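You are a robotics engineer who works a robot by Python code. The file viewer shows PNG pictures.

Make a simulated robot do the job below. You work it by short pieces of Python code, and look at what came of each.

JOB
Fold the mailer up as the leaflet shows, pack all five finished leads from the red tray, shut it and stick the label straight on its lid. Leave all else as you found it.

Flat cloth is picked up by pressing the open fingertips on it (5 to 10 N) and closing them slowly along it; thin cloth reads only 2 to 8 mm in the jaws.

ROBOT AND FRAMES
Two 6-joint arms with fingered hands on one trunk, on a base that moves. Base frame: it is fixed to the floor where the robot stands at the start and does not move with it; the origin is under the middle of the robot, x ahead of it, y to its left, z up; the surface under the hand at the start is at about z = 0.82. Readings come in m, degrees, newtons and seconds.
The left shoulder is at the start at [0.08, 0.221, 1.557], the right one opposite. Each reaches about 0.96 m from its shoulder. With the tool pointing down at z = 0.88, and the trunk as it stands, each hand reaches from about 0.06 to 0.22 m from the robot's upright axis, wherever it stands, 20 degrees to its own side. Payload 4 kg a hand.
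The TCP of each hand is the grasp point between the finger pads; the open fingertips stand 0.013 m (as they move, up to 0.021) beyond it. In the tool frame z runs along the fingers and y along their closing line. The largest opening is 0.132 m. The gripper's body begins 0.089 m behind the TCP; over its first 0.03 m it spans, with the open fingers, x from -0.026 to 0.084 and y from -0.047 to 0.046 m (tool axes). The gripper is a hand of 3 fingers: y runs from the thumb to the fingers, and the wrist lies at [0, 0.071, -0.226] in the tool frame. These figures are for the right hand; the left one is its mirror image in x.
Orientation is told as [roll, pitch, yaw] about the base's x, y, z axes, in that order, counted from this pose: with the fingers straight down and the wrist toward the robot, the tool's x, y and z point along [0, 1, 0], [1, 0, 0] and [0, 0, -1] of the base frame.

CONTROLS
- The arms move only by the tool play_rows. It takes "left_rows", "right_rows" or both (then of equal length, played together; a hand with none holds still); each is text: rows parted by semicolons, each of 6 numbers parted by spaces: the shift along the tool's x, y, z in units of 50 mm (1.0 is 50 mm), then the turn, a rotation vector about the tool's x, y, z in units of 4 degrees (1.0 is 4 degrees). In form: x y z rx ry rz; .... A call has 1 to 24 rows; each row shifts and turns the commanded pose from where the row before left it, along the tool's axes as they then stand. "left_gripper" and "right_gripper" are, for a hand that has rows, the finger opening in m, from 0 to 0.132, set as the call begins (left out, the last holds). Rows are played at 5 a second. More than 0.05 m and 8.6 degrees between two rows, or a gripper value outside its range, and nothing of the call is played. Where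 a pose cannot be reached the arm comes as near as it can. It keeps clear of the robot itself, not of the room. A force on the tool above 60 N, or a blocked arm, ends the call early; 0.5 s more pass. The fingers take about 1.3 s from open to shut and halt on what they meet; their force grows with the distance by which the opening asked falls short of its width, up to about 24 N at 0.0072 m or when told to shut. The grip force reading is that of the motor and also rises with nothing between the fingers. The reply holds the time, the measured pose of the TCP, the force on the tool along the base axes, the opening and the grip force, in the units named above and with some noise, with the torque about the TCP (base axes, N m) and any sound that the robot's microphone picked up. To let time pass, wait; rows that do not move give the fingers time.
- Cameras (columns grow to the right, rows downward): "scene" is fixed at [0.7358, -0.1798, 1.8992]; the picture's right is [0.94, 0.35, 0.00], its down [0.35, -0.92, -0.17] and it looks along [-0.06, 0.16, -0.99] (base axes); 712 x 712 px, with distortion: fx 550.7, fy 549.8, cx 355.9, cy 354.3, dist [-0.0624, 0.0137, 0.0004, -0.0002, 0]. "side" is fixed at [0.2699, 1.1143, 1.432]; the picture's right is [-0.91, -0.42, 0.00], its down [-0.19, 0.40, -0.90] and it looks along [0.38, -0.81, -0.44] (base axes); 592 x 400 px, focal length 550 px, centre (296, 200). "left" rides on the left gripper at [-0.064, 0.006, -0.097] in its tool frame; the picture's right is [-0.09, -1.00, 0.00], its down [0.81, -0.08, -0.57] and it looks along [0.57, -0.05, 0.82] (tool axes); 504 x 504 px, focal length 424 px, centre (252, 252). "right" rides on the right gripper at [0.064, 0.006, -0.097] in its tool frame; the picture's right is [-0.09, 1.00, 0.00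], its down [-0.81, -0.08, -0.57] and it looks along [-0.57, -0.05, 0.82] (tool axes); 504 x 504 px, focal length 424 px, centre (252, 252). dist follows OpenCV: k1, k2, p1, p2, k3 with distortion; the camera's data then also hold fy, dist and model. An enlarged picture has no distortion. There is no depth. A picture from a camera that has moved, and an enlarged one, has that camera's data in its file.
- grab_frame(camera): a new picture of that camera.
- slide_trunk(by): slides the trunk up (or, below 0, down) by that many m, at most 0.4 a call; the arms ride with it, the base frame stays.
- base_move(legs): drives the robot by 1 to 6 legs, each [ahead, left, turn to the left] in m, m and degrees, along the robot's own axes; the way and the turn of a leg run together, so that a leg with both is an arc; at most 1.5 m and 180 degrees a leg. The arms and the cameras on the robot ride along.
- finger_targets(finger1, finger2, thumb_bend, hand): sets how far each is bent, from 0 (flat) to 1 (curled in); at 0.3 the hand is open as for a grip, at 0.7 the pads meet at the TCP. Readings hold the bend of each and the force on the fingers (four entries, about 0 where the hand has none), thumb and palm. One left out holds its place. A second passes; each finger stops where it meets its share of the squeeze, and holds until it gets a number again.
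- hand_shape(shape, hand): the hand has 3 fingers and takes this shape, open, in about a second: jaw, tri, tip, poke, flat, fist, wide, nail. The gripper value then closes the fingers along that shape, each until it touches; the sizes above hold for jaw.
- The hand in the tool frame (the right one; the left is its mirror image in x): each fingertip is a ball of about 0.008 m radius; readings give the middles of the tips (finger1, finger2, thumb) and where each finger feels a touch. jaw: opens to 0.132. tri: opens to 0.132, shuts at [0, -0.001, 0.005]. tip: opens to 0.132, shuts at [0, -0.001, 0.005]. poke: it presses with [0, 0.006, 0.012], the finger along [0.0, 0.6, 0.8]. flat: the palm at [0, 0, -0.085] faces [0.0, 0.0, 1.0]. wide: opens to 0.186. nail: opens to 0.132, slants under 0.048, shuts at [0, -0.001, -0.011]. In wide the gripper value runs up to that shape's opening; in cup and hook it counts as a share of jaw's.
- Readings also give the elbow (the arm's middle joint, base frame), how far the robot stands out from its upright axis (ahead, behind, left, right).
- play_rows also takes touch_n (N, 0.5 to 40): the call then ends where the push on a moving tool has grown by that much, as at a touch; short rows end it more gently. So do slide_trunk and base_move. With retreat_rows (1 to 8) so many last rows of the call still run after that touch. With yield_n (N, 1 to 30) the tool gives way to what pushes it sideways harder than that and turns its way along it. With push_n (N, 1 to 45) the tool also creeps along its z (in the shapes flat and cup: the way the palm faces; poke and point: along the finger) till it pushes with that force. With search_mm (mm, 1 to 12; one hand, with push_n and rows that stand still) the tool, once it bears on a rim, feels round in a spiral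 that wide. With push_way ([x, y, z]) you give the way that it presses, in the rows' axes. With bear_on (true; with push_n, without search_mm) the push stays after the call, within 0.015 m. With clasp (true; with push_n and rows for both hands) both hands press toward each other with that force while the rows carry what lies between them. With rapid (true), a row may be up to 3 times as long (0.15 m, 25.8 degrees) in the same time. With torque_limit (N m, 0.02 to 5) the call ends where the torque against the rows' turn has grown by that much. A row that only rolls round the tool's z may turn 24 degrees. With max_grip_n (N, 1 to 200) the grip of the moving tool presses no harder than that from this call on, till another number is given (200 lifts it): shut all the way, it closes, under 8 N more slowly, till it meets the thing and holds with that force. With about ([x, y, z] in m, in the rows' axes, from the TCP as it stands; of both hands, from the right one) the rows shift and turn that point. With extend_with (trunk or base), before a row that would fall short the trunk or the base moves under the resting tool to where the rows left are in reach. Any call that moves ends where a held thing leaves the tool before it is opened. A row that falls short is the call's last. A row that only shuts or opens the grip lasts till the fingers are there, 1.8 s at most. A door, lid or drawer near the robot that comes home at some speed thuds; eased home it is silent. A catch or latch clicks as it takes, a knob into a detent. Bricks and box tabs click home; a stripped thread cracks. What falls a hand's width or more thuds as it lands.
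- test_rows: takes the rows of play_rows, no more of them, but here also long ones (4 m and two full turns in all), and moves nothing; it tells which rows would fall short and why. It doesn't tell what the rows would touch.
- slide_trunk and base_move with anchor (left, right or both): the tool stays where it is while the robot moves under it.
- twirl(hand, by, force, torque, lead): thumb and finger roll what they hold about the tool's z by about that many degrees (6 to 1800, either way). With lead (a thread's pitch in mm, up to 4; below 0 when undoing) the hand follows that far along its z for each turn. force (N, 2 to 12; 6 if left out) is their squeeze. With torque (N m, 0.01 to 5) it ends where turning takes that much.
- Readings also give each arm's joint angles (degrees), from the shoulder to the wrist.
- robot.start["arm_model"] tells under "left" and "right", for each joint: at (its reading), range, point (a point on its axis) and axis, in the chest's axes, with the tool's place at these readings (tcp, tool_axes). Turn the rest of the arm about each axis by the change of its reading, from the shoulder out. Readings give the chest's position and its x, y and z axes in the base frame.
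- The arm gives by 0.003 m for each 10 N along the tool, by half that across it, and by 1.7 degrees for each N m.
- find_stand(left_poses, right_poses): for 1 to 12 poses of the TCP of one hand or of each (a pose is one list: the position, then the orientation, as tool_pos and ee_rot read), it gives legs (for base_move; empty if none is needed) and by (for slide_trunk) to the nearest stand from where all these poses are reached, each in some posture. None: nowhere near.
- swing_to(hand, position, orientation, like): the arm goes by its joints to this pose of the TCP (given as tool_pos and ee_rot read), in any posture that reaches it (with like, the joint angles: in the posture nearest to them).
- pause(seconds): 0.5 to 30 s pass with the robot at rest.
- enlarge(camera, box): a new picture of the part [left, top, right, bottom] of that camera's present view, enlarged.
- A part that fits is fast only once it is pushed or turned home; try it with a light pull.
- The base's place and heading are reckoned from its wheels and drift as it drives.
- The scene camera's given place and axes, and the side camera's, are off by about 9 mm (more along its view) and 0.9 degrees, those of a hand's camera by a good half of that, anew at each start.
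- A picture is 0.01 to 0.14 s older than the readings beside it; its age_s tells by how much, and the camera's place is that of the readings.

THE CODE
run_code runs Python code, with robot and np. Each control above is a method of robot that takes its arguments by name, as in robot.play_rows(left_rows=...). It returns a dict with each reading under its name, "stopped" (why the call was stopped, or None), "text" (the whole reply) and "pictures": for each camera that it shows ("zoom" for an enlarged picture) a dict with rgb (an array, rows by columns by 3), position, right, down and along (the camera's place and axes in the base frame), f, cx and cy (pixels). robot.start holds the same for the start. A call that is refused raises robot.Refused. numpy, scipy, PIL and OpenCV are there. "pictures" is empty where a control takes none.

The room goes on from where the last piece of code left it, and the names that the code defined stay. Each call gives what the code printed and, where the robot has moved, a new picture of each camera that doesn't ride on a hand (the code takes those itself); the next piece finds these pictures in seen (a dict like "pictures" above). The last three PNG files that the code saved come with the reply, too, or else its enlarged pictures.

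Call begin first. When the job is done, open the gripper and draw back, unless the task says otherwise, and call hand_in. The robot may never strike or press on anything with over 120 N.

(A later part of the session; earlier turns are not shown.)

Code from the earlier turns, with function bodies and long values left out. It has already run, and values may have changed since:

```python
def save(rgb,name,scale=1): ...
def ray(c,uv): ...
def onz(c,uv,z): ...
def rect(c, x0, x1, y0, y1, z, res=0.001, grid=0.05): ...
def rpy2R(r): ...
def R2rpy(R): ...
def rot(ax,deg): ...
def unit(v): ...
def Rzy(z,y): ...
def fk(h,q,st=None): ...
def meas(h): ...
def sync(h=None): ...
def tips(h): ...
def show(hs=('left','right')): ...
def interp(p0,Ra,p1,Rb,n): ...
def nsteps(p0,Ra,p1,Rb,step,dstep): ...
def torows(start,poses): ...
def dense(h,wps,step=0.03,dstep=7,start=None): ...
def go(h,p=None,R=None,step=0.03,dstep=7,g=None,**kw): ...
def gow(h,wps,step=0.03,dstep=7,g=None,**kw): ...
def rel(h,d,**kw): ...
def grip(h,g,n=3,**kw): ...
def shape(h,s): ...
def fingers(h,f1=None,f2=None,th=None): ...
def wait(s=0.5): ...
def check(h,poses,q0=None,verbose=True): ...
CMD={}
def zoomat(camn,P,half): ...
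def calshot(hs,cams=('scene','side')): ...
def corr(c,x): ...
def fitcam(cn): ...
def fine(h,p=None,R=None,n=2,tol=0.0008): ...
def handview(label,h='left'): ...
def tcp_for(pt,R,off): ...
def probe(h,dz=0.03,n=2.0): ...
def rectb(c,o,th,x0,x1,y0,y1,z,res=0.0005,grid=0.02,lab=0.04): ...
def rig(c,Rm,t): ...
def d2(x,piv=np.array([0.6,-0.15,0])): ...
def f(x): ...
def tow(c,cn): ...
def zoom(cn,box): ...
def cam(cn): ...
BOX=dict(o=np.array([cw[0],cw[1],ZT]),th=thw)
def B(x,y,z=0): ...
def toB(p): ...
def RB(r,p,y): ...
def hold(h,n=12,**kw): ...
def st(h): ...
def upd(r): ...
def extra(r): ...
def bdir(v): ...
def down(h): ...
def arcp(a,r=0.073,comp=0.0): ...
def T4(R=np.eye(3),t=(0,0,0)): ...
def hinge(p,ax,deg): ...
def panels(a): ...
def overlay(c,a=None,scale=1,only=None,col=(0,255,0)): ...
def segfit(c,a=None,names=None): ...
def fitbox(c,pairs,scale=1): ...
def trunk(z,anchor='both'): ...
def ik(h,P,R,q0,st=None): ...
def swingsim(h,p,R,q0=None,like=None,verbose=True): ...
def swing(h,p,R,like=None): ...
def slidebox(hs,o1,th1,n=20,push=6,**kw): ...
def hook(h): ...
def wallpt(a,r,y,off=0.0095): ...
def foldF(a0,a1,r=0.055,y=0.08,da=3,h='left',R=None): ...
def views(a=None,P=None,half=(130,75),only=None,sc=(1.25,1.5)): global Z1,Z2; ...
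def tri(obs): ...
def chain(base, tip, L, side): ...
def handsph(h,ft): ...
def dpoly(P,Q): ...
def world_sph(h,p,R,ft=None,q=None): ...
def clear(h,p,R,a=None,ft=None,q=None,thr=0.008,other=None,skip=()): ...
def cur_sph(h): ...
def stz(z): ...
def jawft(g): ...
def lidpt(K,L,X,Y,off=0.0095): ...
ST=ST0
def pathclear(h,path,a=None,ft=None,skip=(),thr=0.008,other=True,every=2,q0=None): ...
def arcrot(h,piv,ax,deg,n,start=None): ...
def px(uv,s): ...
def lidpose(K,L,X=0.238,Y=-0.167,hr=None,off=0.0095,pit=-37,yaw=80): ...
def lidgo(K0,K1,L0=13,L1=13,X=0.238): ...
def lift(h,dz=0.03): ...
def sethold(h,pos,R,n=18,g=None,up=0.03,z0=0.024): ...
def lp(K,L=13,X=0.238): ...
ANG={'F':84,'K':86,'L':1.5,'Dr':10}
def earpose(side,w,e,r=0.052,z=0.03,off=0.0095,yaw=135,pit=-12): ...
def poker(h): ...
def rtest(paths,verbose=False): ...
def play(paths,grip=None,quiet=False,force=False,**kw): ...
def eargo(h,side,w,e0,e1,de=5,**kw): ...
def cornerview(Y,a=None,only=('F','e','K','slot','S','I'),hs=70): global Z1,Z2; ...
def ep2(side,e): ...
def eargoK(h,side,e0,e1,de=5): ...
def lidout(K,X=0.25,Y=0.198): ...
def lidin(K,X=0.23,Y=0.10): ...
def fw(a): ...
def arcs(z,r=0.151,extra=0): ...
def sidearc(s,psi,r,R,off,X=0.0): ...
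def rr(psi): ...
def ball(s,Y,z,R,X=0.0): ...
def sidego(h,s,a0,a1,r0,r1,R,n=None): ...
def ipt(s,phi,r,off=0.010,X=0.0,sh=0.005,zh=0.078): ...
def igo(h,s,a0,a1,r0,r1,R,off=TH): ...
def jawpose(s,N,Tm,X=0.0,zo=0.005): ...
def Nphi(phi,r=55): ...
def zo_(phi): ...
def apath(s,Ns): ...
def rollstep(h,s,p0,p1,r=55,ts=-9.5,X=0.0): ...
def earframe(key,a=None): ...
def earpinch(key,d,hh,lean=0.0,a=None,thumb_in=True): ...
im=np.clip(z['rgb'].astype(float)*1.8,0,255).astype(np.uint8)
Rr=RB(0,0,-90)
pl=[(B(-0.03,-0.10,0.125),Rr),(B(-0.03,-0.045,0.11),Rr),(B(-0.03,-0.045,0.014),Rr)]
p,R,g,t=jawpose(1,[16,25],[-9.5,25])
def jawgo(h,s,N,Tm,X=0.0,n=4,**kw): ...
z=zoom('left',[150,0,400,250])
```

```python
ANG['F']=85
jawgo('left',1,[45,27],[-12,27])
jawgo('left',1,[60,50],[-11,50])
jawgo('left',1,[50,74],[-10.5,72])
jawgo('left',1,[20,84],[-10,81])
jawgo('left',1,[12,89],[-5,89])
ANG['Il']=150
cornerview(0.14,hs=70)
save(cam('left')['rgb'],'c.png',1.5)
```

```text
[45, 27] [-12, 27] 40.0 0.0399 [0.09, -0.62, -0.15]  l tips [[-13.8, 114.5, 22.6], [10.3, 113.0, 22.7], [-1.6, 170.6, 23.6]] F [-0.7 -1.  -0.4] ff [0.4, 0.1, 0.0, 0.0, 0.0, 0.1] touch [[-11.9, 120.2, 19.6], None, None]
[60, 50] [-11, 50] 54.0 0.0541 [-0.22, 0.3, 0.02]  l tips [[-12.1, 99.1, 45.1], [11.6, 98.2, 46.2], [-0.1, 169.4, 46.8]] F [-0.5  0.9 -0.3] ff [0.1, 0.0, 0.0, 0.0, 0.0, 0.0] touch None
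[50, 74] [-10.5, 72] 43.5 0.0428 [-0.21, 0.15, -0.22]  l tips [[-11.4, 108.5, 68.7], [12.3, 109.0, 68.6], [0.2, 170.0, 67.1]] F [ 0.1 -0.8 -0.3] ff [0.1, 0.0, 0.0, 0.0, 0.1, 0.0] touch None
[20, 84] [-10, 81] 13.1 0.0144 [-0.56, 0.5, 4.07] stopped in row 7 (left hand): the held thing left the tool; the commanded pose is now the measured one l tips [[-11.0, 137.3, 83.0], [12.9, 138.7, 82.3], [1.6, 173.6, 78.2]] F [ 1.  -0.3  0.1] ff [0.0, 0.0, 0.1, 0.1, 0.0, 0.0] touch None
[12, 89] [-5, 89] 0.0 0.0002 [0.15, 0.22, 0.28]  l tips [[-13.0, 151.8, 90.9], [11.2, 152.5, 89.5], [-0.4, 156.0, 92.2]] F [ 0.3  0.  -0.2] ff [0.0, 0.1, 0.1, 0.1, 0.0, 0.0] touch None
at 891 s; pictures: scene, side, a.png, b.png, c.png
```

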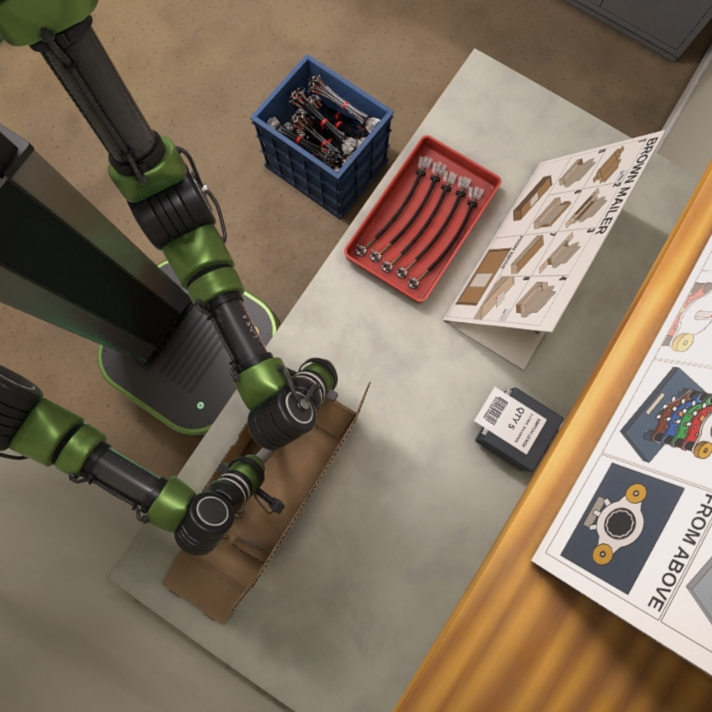

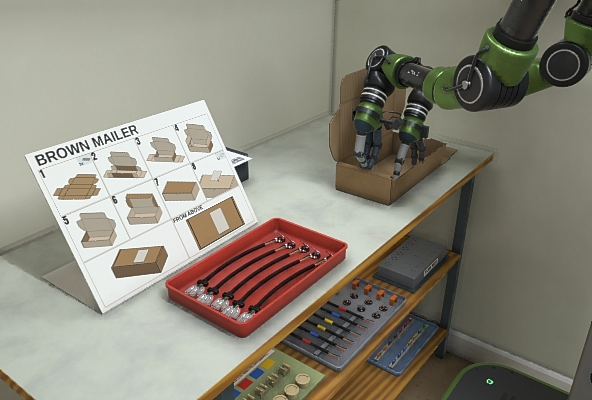

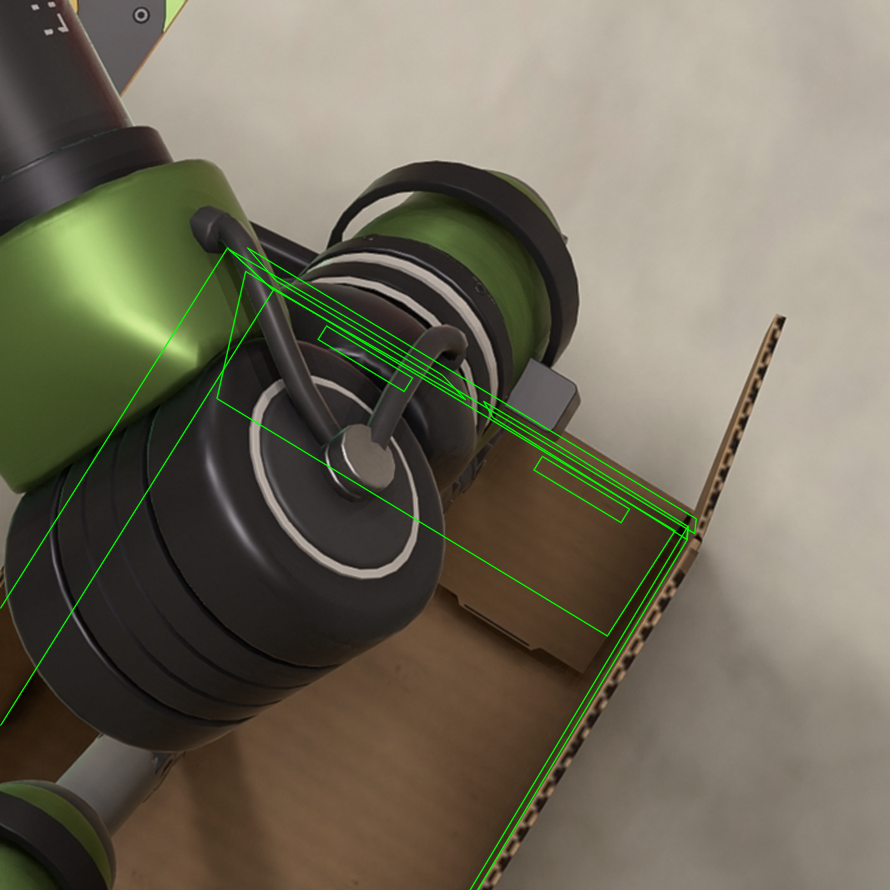

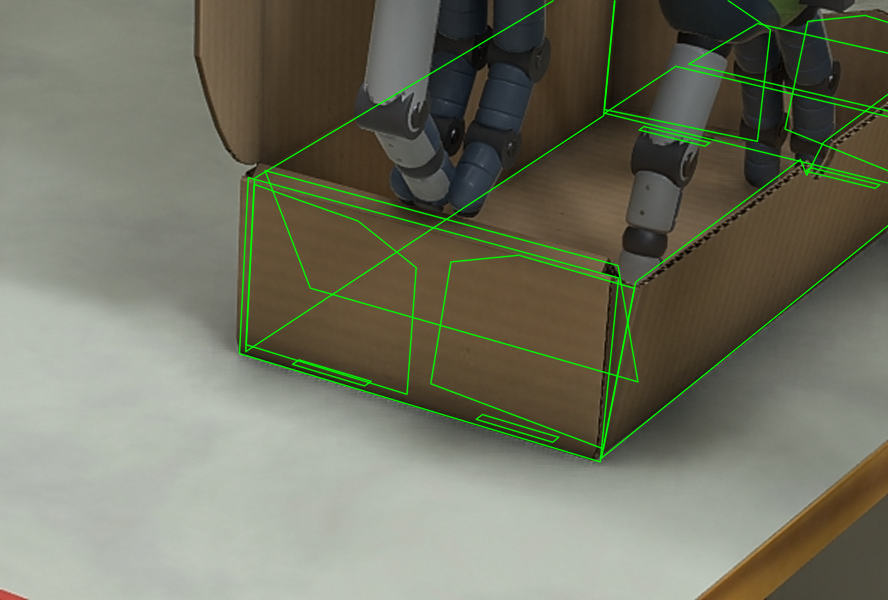

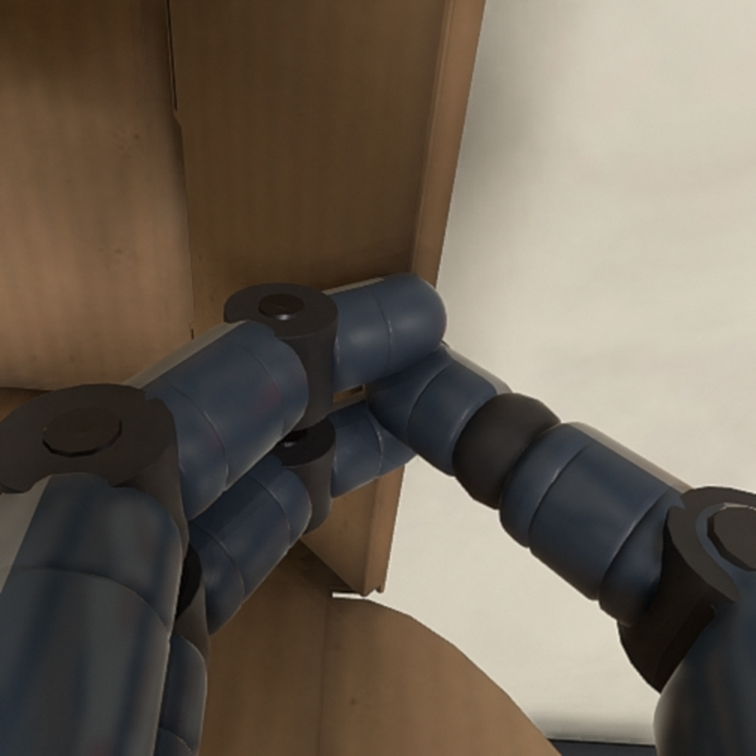

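```python
ANG['Il']=137
p,R,g,t=jawpose(1,[12.5,94],[-7.5,94]); go('left',p,R,step=0.003,g=0.004,quiet=True); fine('left'); st('left')
rel('left',[0,0,-0.014],step=0.002,touch_n=3,quiet=True); st('left')
for n in (15,30):
    r=play({'left':[CMD['left']]*8},push_n=n,bear_on=True,quiet=True); print(n,extra(r), ST['left_finger_gap'],ST['left_mean force']); st('left'); sync('left')
z=zoomat('side',B(-0.03,0.155,0.045),25); save(z['rgb'],'b.png',1.5)
save(cam('left')['rgb'],'c.png',1.5)
```

```text
l tips [[-12.7, 143.2, 96.9], [11.6, 143.9, 96.9], [-1.6, 164.6, 97.3]] F [0.2 0.5 0.6] ff [0.0, 0.0, 0.1, 0.1, 0.1, 0.0] touch None
l tips [[-11.2, 142.9, 83.7], [13.1, 143.6, 83.7], [-0.1, 164.3, 84.1]] F [-0.1 -0.9  1.5] ff [0.3, 1.3, 0.0, 0.1, 0.1, 0.0] touch [[-9.9, 146.7, 75.5], [13.7, 144.8, 74.0], None]
15  0.003 [-0.29, -1.74, 10.54]
l tips [[-10.7, 142.7, 76.9], [13.1, 142.4, 76.0], [1.7, 164.8, 78.1]] F [-2.7 -3.7 14.5] ff [4.6, 5.1, 0.0, 0.0, 4.2, 0.1] touch [[-8.9, 145.9, 71.8], [13.1, 145.9, 72.2], [1.8, 158.3, 74.0]]
30  0.0103 [-1.39, -2.44, 24.47]
l tips [[-10.4, 139.6, 71.3], [13.5, 140.3, 72.3], [1.3, 164.2, 71.0]] F [-1.6 -2.5 30.3] ff [19.2, 14.9, 0.0, 0.1, 24.0, 0.1] touch [[-8.5, 142.4, 64.1], [14.6, 143.8, 65.1], [1.5, 158.0, 71.8]]
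at 900 s; pictures: scene, side, b.png, c.png
```

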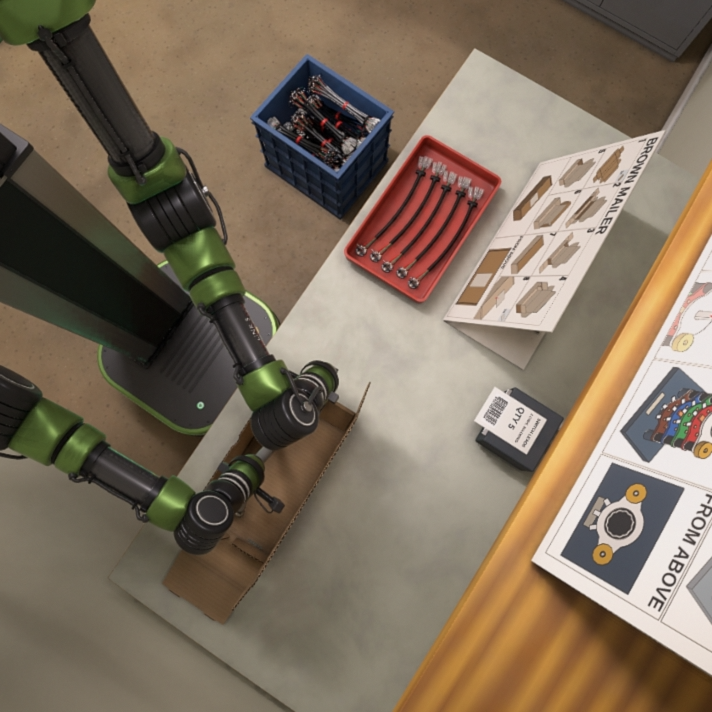

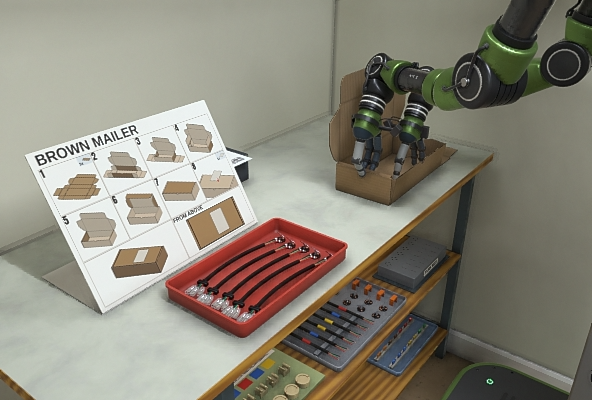

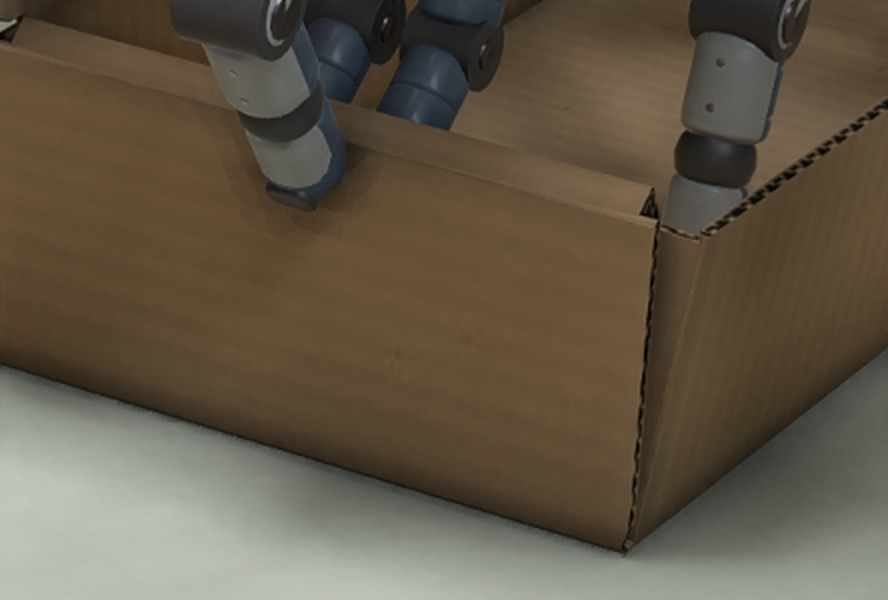

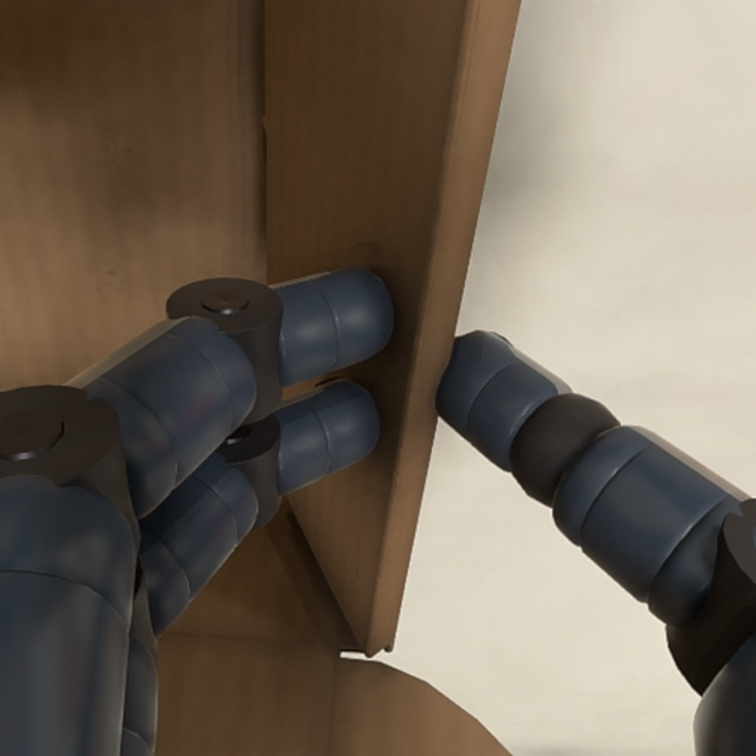

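```python
sync('left'); rel('left',[0,0,0.006],step=0.003,quiet=True)
grip('left',0.04,4,quiet=True); lift('left',0.04)
Rv=RB(0,0,-90); FP=[0,0.074,0.005]
go('left',tcp_for(B(0.0,0.1535,0.115),Rv,FP),Rv,g=0.132,quiet=True); wait(0.5)
go('left',tcp_for(B(0.0,0.1535,0.097),Rv,FP),Rv,quiet=True); fine('left'); st('left')
z=zoomat('side',B(-0.03,0.155,0.045),25); save(z['rgb'],'a.png',1.5)
rel('left',[0,0,-0.016],step=0.002,touch_n=3,quiet=True); st('left')
for n in (12,24):
    r=play({'left':[CMD['left']]*8},push_n=n,bear_on=True,quiet=True); print(n,extra(r), ST['left_finger_gap'],ST['left_mean force']); st('left'); sync('left')
z=zoomat('side',B(-0.03,0.155,0.045),25); save(z['rgb'],'b.png',1.5)
z=zoomat('scene',B(0.04,-0.24,0.0),35); save(overlay(z,ANG,1.25,('S','I','slot')),'c.png')
```

```text
l tips [[-12.0, 154.0, 96.9], [12.4, 153.8, 97.5], [0.9, 303.0, 98.8]] F [ 0.3  0.6 -0.2] ff [0.1, 0.0, 0.0, 0.0, 0.1, 0.1] touch None
l tips [[-13.0, 154.1, 87.3], [12.3, 153.8, 86.6], [0.6, 303.0, 87.3]] F [-0.1  0.7  0.8] ff [0.5, 0.5, 0.0, 0.0, 0.1, 0.0] touch [[-12.2, 154.7, 79.4], [11.7, 155.3, 79.3], None]
12  0.1314 [-0.31, -0.43, 8.34]
l tips [[-10.9, 150.5, 83.5], [13.8, 149.6, 84.7], [2.7, 300.3, 80.9]] F [-0.6 -2.  10.4] ff [5.5, 5.2, 0.0, 0.0, 0.0, 0.0] touch [[-10.3, 152.4, 78.7], [13.3, 151.7, 79.3], None]
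24  0.1319 [-2.02, -1.42, 20.09]
l tips [[-10.8, 150.1, 82.2], [13.1, 150.2, 83.0], [3.5, 299.7, 76.1]] F [-1.7 -2.2 23.8] ff [10.7, 10.8, 0.0, 0.1, 0.0, 0.0] touch [[-9.9, 152.9, 78.8], [12.9, 152.3, 78.8], None]
at 916 s; pictures: scene, side, a.png, b.png, c.png
```

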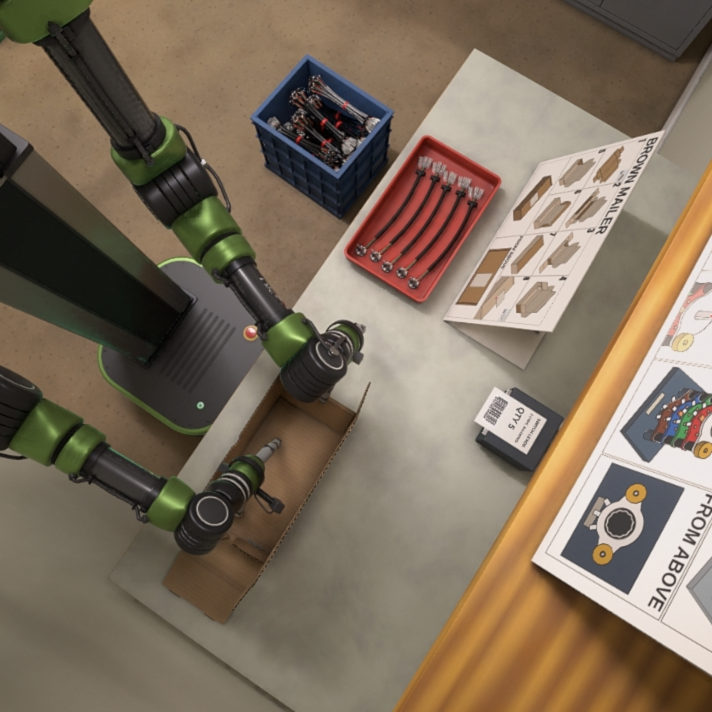

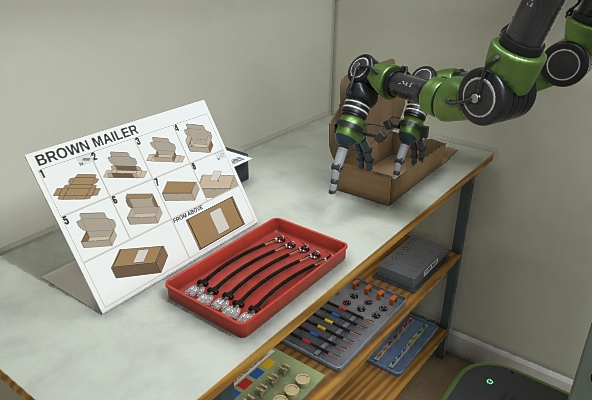

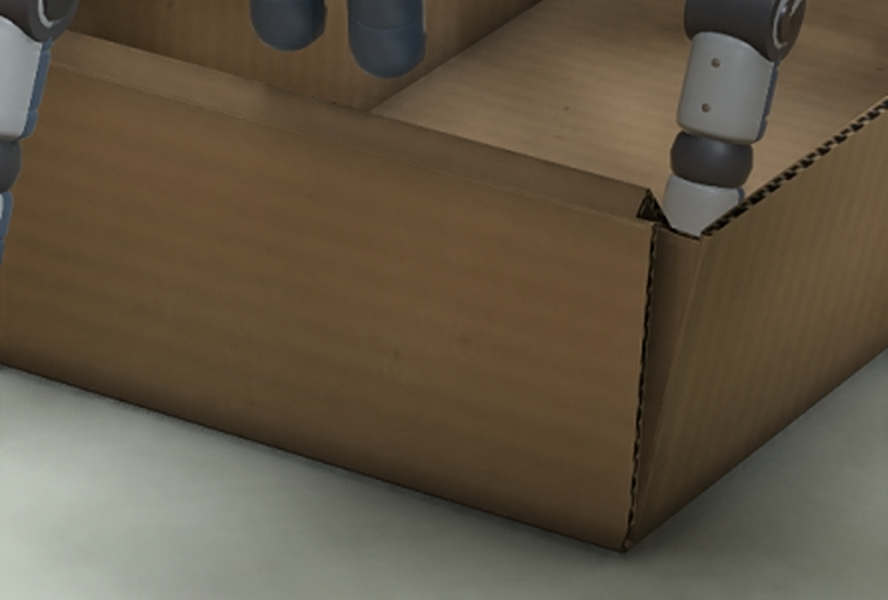

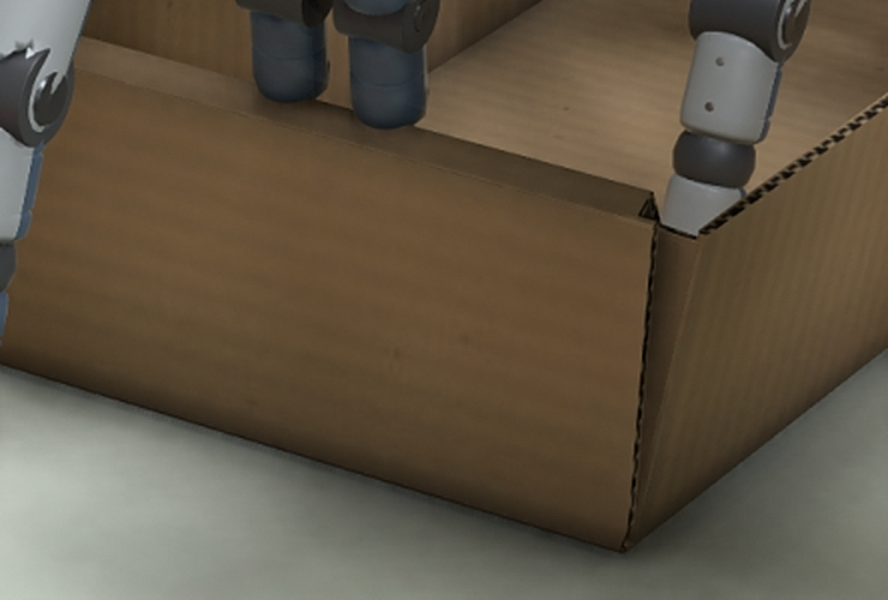

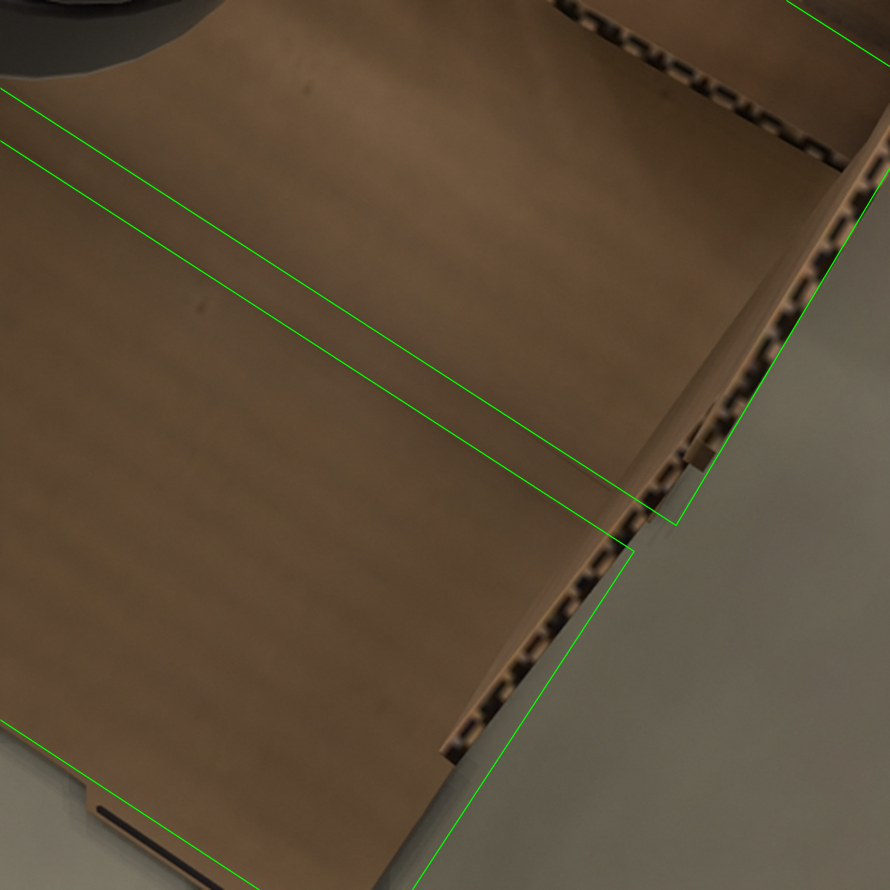

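```python
lift('right',0.02)
Rt=RB(0,4,-90); TT=[0,-0.075,0.004]
def tpose(Y,z,X=-0.03): return tcp_for(B(X,Y,z),Rt,TT),Rt
ANG['Il']=148
pathclear('right',dense('right',[tpose(0.07,0.03),tpose(0.10,0.028),tpose(0.142,0.026)]),ANG,jawft(0.132),skip=('Il',))
gow('right',[tpose(0.07,0.03),tpose(0.10,0.028)],quiet=True); fine('right'); st('right')
for Y in (0.115,0.125,0.132,0.137,0.142):
    pl=dense('right',[tpose(Y,0.026)],step=0.002); r=play({'right':pl+[pl[-1]]*3},quiet=True); print(Y,ST['right_mean force'],extra(r),end=' '); st('right')
st('left')
save(np.clip(cam('right')['rgb']*1.5,0,255).astype(np.uint8),'c.png',1.6)
cornerview(0.14,hs=70)
```

```text
path right err 0 qmin [-15.   5.   0.  71.  42. -83.  85.] qmax [ -3.   7.   0.  76.  45. -73.  92.] {'f0TIP/base': 3, 'f1TIP/base': 3, 'f0TIP/table': 7, 'f1TIP/table': 7, 'thTIP/eFl': 4, 'thTIP/Sl': 7, 'thprox/other f0TIP': 25}
r tips [[-17.6, -49.1, 17.0], [-42.1, -49.6, 17.1], [-31.1, 99.4, 28.6]] F [-0.5  0.   0.1] ff [0.1, 0.0, 0.0, 0.0, 0.1, 0.0] touch None
0.115 [0.27, -1.54, 0.43]  r tips [[-17.3, -33.7, 14.9], [-41.8, -34.2, 15.0], [-30.8, 114.8, 26.5]] F [ 1.2 -1.8 -0.1] ff [0.0, 0.1, 0.0, 0.1, 1.1, 0.1] touch [None, None, [-25.8, 124.6, 20.8]]
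0.125 [-0.25, 0.01, 0.08]  r tips [[-16.0, -23.7, 14.6], [-40.5, -24.2, 14.7], [-29.4, 124.8, 25.9]] F [-0.1 -0.9  0.1] ff [0.0, 0.0, 0.0, 0.0, 0.0, 0.0] touch None
0.132 [0.24, -0.23, 0.21]  r tips [[-18.4, -17.6, 13.7], [-42.9, -18.1, 13.8], [-31.8, 130.9, 25.0]] F [-0.1  0.4  0.3] ff [0.0, 0.1, 0.0, 0.0, 0.0, 0.0] touch None
0.137 [-0.39, -0.38, 0.3]  r tips [[-17.3, -11.1, 16.9], [-41.8, -11.6, 17.0], [-30.7, 137.4, 28.2]] F [ 0.  -0.6 -0.1] ff [0.1, 0.0, 0.1, 0.0, 0.2, 0.0] touch None
0.142 [0.03, -0.32, -0.07]  r tips [[-17.0, -5.7, 16.4], [-41.5, -6.2, 16.5], [-30.4, 142.8, 27.7]] F [ 0.4 -1.2  0.6] ff [0.0, 0.0, 0.0, 0.0, 0.3, 0.1] touch [None, None, [-30.0, 151.7, 26.1]]
l tips [[-11.6, 153.5, 53.1], [13.6, 152.6, 53.7], [1.3, 301.9, 54.7]] F [ 0.3 -0.5  0.1] ff [0.0, 0.1, 0.0, 0.0, 0.1, 0.0] touch None
at 931 s; pictures: scene, side, c.png, a.png, b.png
```

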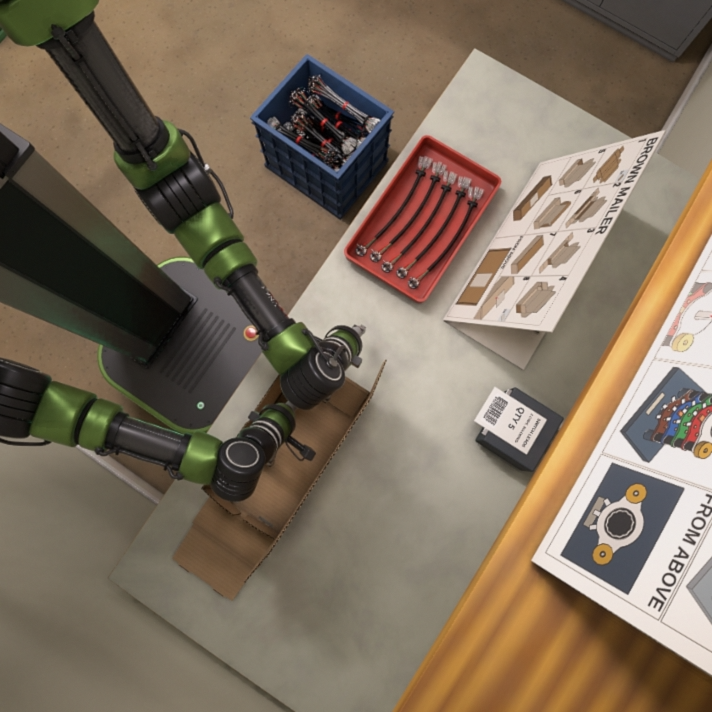

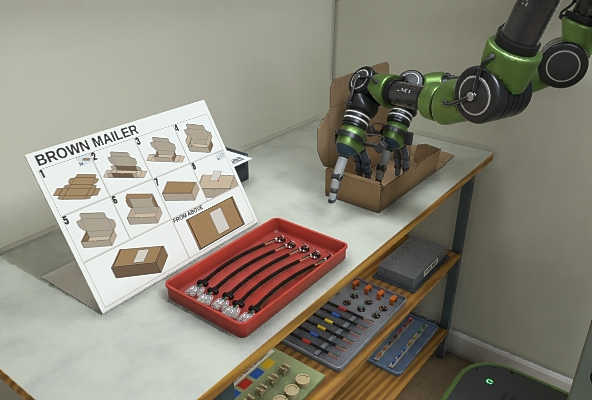

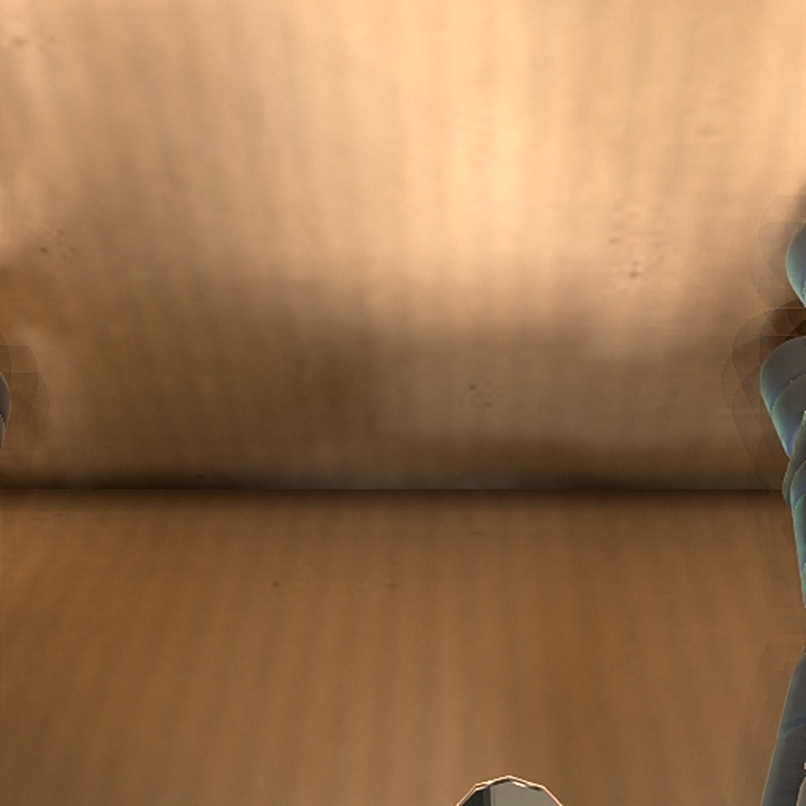

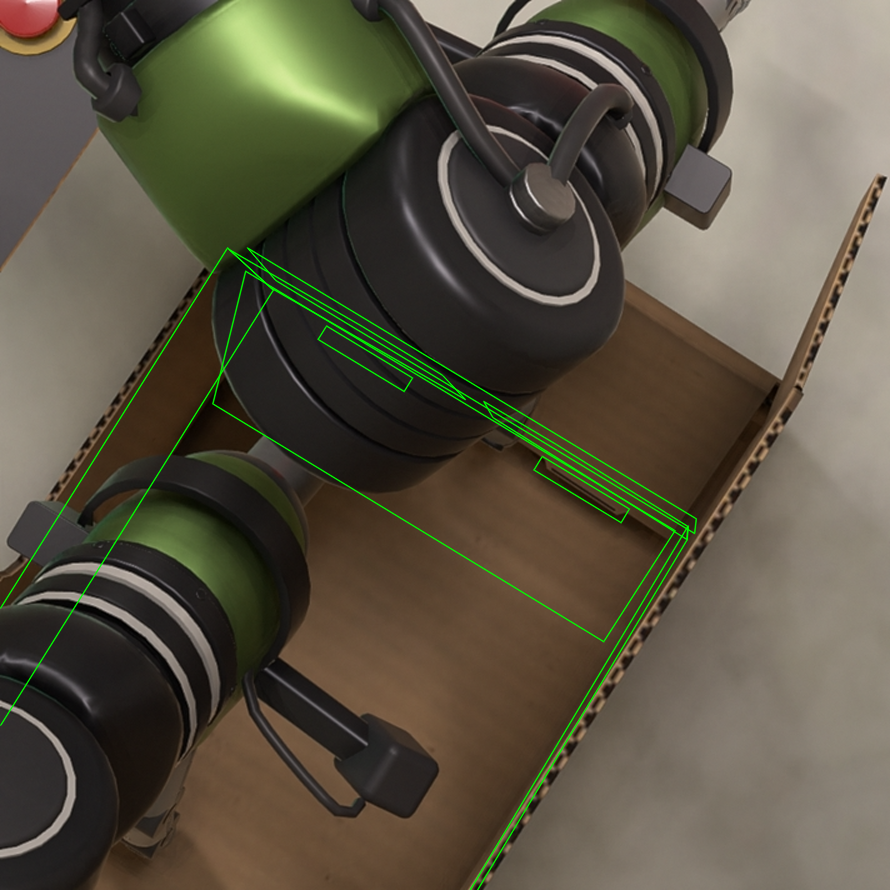

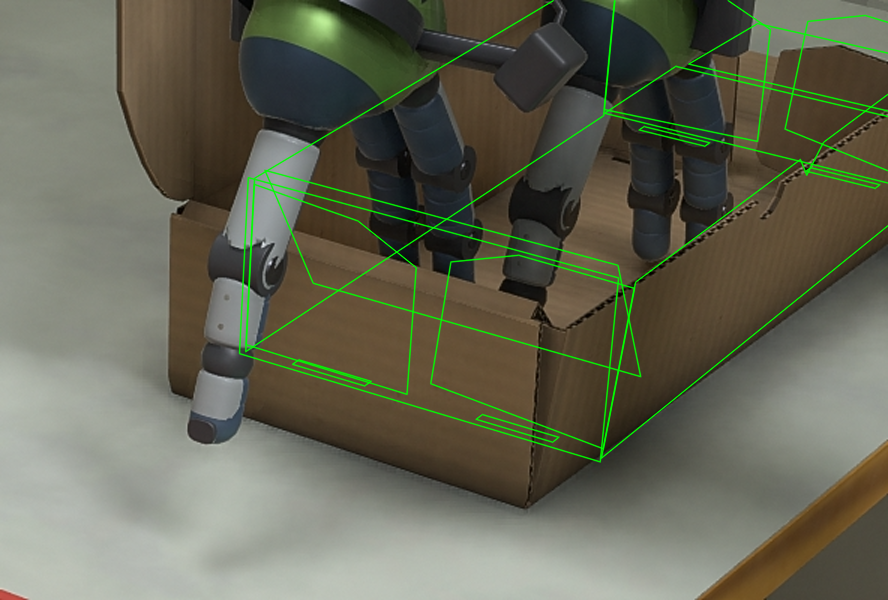

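```python
sync()
rel('right',[0,-0.03,0.0],step=0.01,quiet=True)
lift('left',0.07)
go('right',B(-0.03,0.0,0.14),Rr,step=0.02,quiet=True)
go('left',B(-0.02,0.27,0.20),Rv,step=0.02,quiet=True); wait(0.5)
BOX['o']=B(0.001,0.040,0); ANG.update(Il=137,F=85)
views(ANG,B(0,0,0.03),half=(120,70))
```

```text
Traceback (most recent call last):
  File "code102", line 5, in <module>
    go('left',B(-0.02,0.27,0.20),Rv,step=0.02,quiet=True); wait(0.5)
    ~~^^^^^^^^^^^^^^^^^^^^^^^^^^^^^^^^^^^^^^^^^^^^^^^^^^^
  File "code57", line 14, in play
    if e>3 or min(q[3] for q in qs)<24: raise Exception('unreachable %s err %.1f q %s'%(h,e,np.round(qs)))
                                        ^^^^^^^^^^^^^^^^^^^^^^^^^^^^^^^^^^^^^^^^^^^^^^^^^^^^^^^^^^^^^^^^^^
Exception: unreachable left err 6.4 q [[ -19.   10.    0.   90.  -40. -111.  -80.]
 [ -19.    9.    0.   94.  -41. -113.  -82.]
 [ -18.    8.    0.   97.  -42. -114.  -85.]
 [ -17.    7.    0.  100.  -42. -115.  -87.]
 [ -16.    6.    0.  104.  -43. -115.  -90.]
 [ -16.    6.    0.  104.  -43. -115.  -90.]]
at 938 s; pictures: scene, side
```

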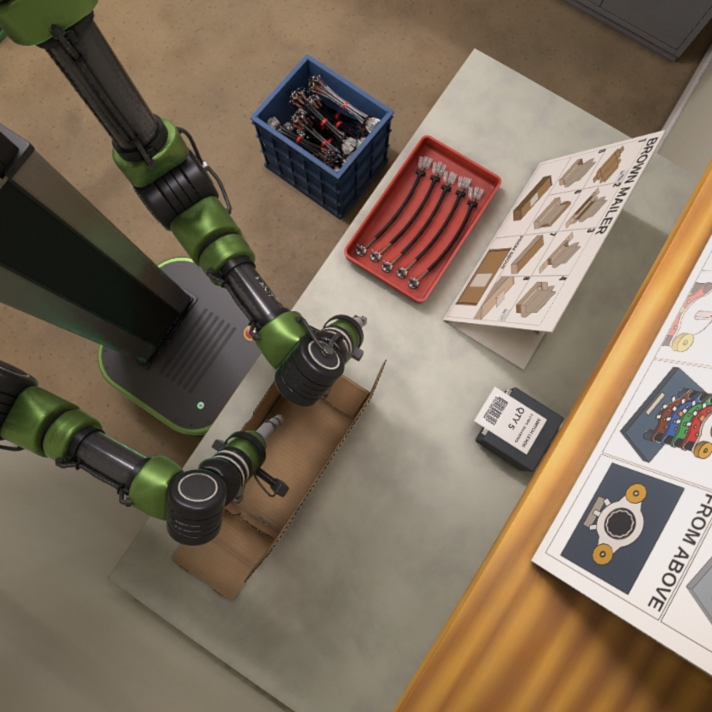

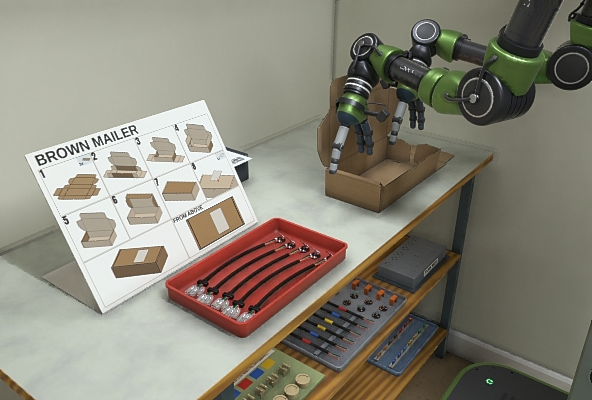

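```python
go('left',B(-0.02,0.27,0.17),RB(0,-30,-90),step=0.02,quiet=True); wait(0.5)
BOX['o']=B(0.001,0.040,0); ANG.update(Il=137,F=85)
views(ANG,B(0,0,0.03),half=(120,70))
```

```text
at 940 s; pictures: scene, side, a.png, b.png
```

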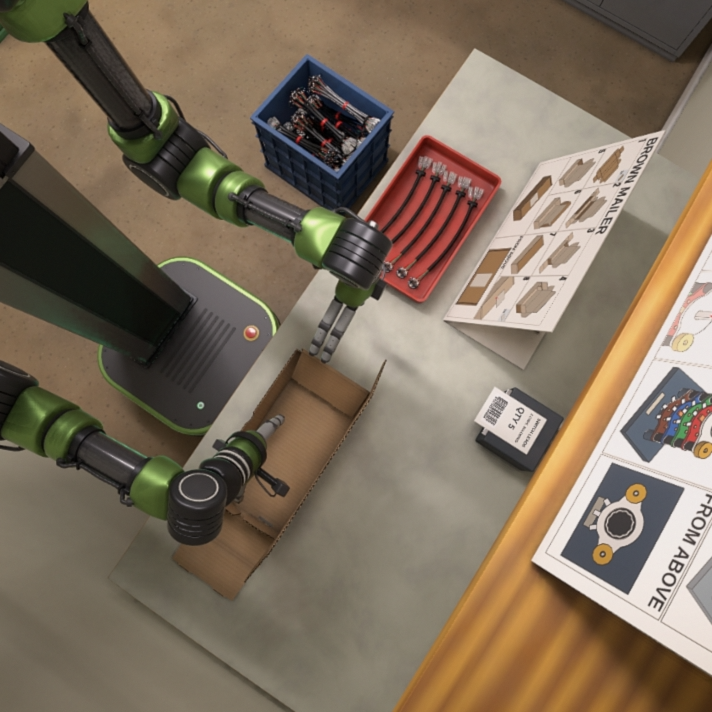

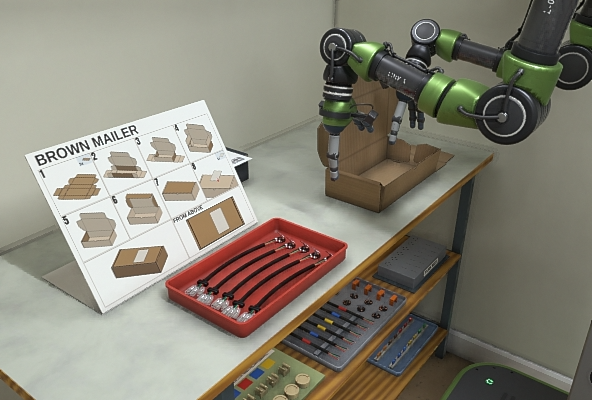

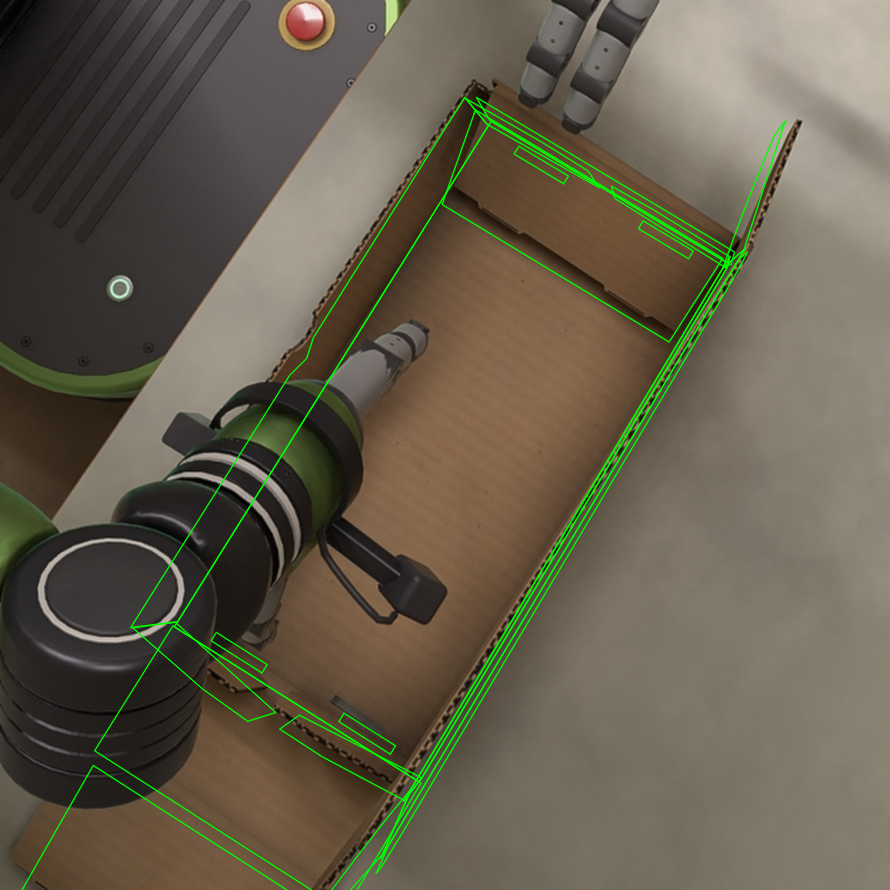

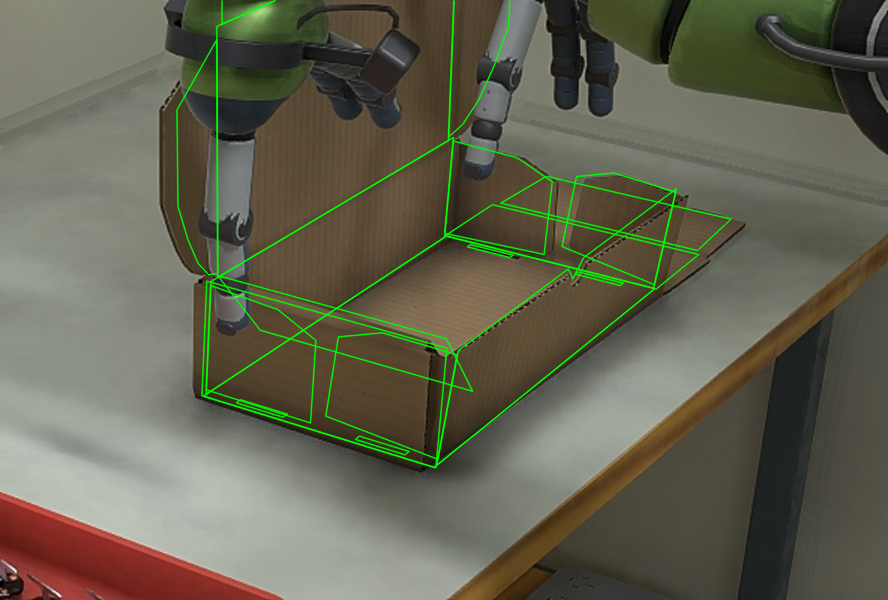

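```python
fitbox(Z1,[((40,-151.5,3),(358,716)),((-76.5,160,76),(497,80)),((76.5,160,76),(742,240))],1.25)
ANG.update(F=83,Sl=89)
views(ANG,B(0,0,0.03),half=(120,70))
CAMO={'left':np.array([-0.064,0.006,-0.097]),'right':np.array([0.064,0.006,-0.097])}
CAMA={'left':np.array([0.57,-0.05,0.82]),'right':np.array([-0.57,-0.05,0.82])}
for roll in (20,30,35):
  for pit in (0,-15):
    R=RB(0,0,0)@rot([0,1,0],-roll)@rpy2R([0,0,0]).T@rpy2R([0,0,0])@np.eye(3) if False else rot(bdir([0,1,0]),-roll)@RB(0,pit,-90)
    cp=B(-0.165,0.155,0.145); p=cp-R@CAMO['left']
    print(roll,pit,toB(p).round(3),(R@CAMA['left']).round(2)); check('left',[(p,R)]); print(clear('left',p,R,ANG,jawft(0.132)))
```

```text
box [ 0.5017 -0.0475  0.1221] [ 0.9 -2.3 -2.4  0.4  1.5  1.9]
20 0 [-0.072  0.161  0.076] [ 0.82  0.05 -0.58]
check left err 0.0 qend [-33.  -8.   0.  96. -43. -96. -51.] qmin [-33.  -8.   0.  96. -43. -96. -51.] qmax [-33.  -8.   0.  96. -43. -96. -51.]
{'f0mid/F': 4, 'f0dist/F': -7, 'f0TIP/F': -6}
20 -15 [-0.072  0.136  0.077] [ 0.81 -0.16 -0.56]
check left err 0.0 qend [-28. -11.   0. 101. -31. -85. -56.] qmin [-28. -11.   0. 101. -31. -85. -56.] qmax [-28. -11.   0. 101. -31. -85. -56.]
{'f0TIP/F': 3}
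30 0 [-0.061  0.161  0.093] [ 0.9   0.05 -0.43]
check left err 0.0 qend [-35. -11.   0.  99. -48. -92. -44.] qmin [-35. -11.   0.  99. -48. -92. -44.] qmax [-35. -11.   0.  99. -48. -92. -44.]
{}
30 -15 [-0.062  0.136  0.095] [ 0.9  -0.16 -0.41]
check left err 0.0 qend [-30. -15.   0. 104. -37. -79. -49.] qmin [-30. -15.   0. 104. -37. -79. -49.] qmax [-30. -15.   0. 104. -37. -79. -49.]
{}
35 0 [-0.057  0.161  0.102] [ 0.94  0.05 -0.34]
check left err 0.0 qend [-37. -12.   0. 100. -51. -90. -39.] qmin [-37. -12.   0. 100. -51. -90. -39.] qmax [-37. -12.   0. 100. -51. -90. -39.]
{}
35 -15 [-0.058  0.136  0.104] [ 0.93 -0.16 -0.33]
check left err 0.0 qend [-32. -17.   0. 105. -41. -76. -45.] qmin [-32. -17.   0. 105. -41. -76. -45.] qmax [-32. -17.   0. 105. -41. -76. -45.]
{}
at 940 s; pictures: a.png, b.png
```

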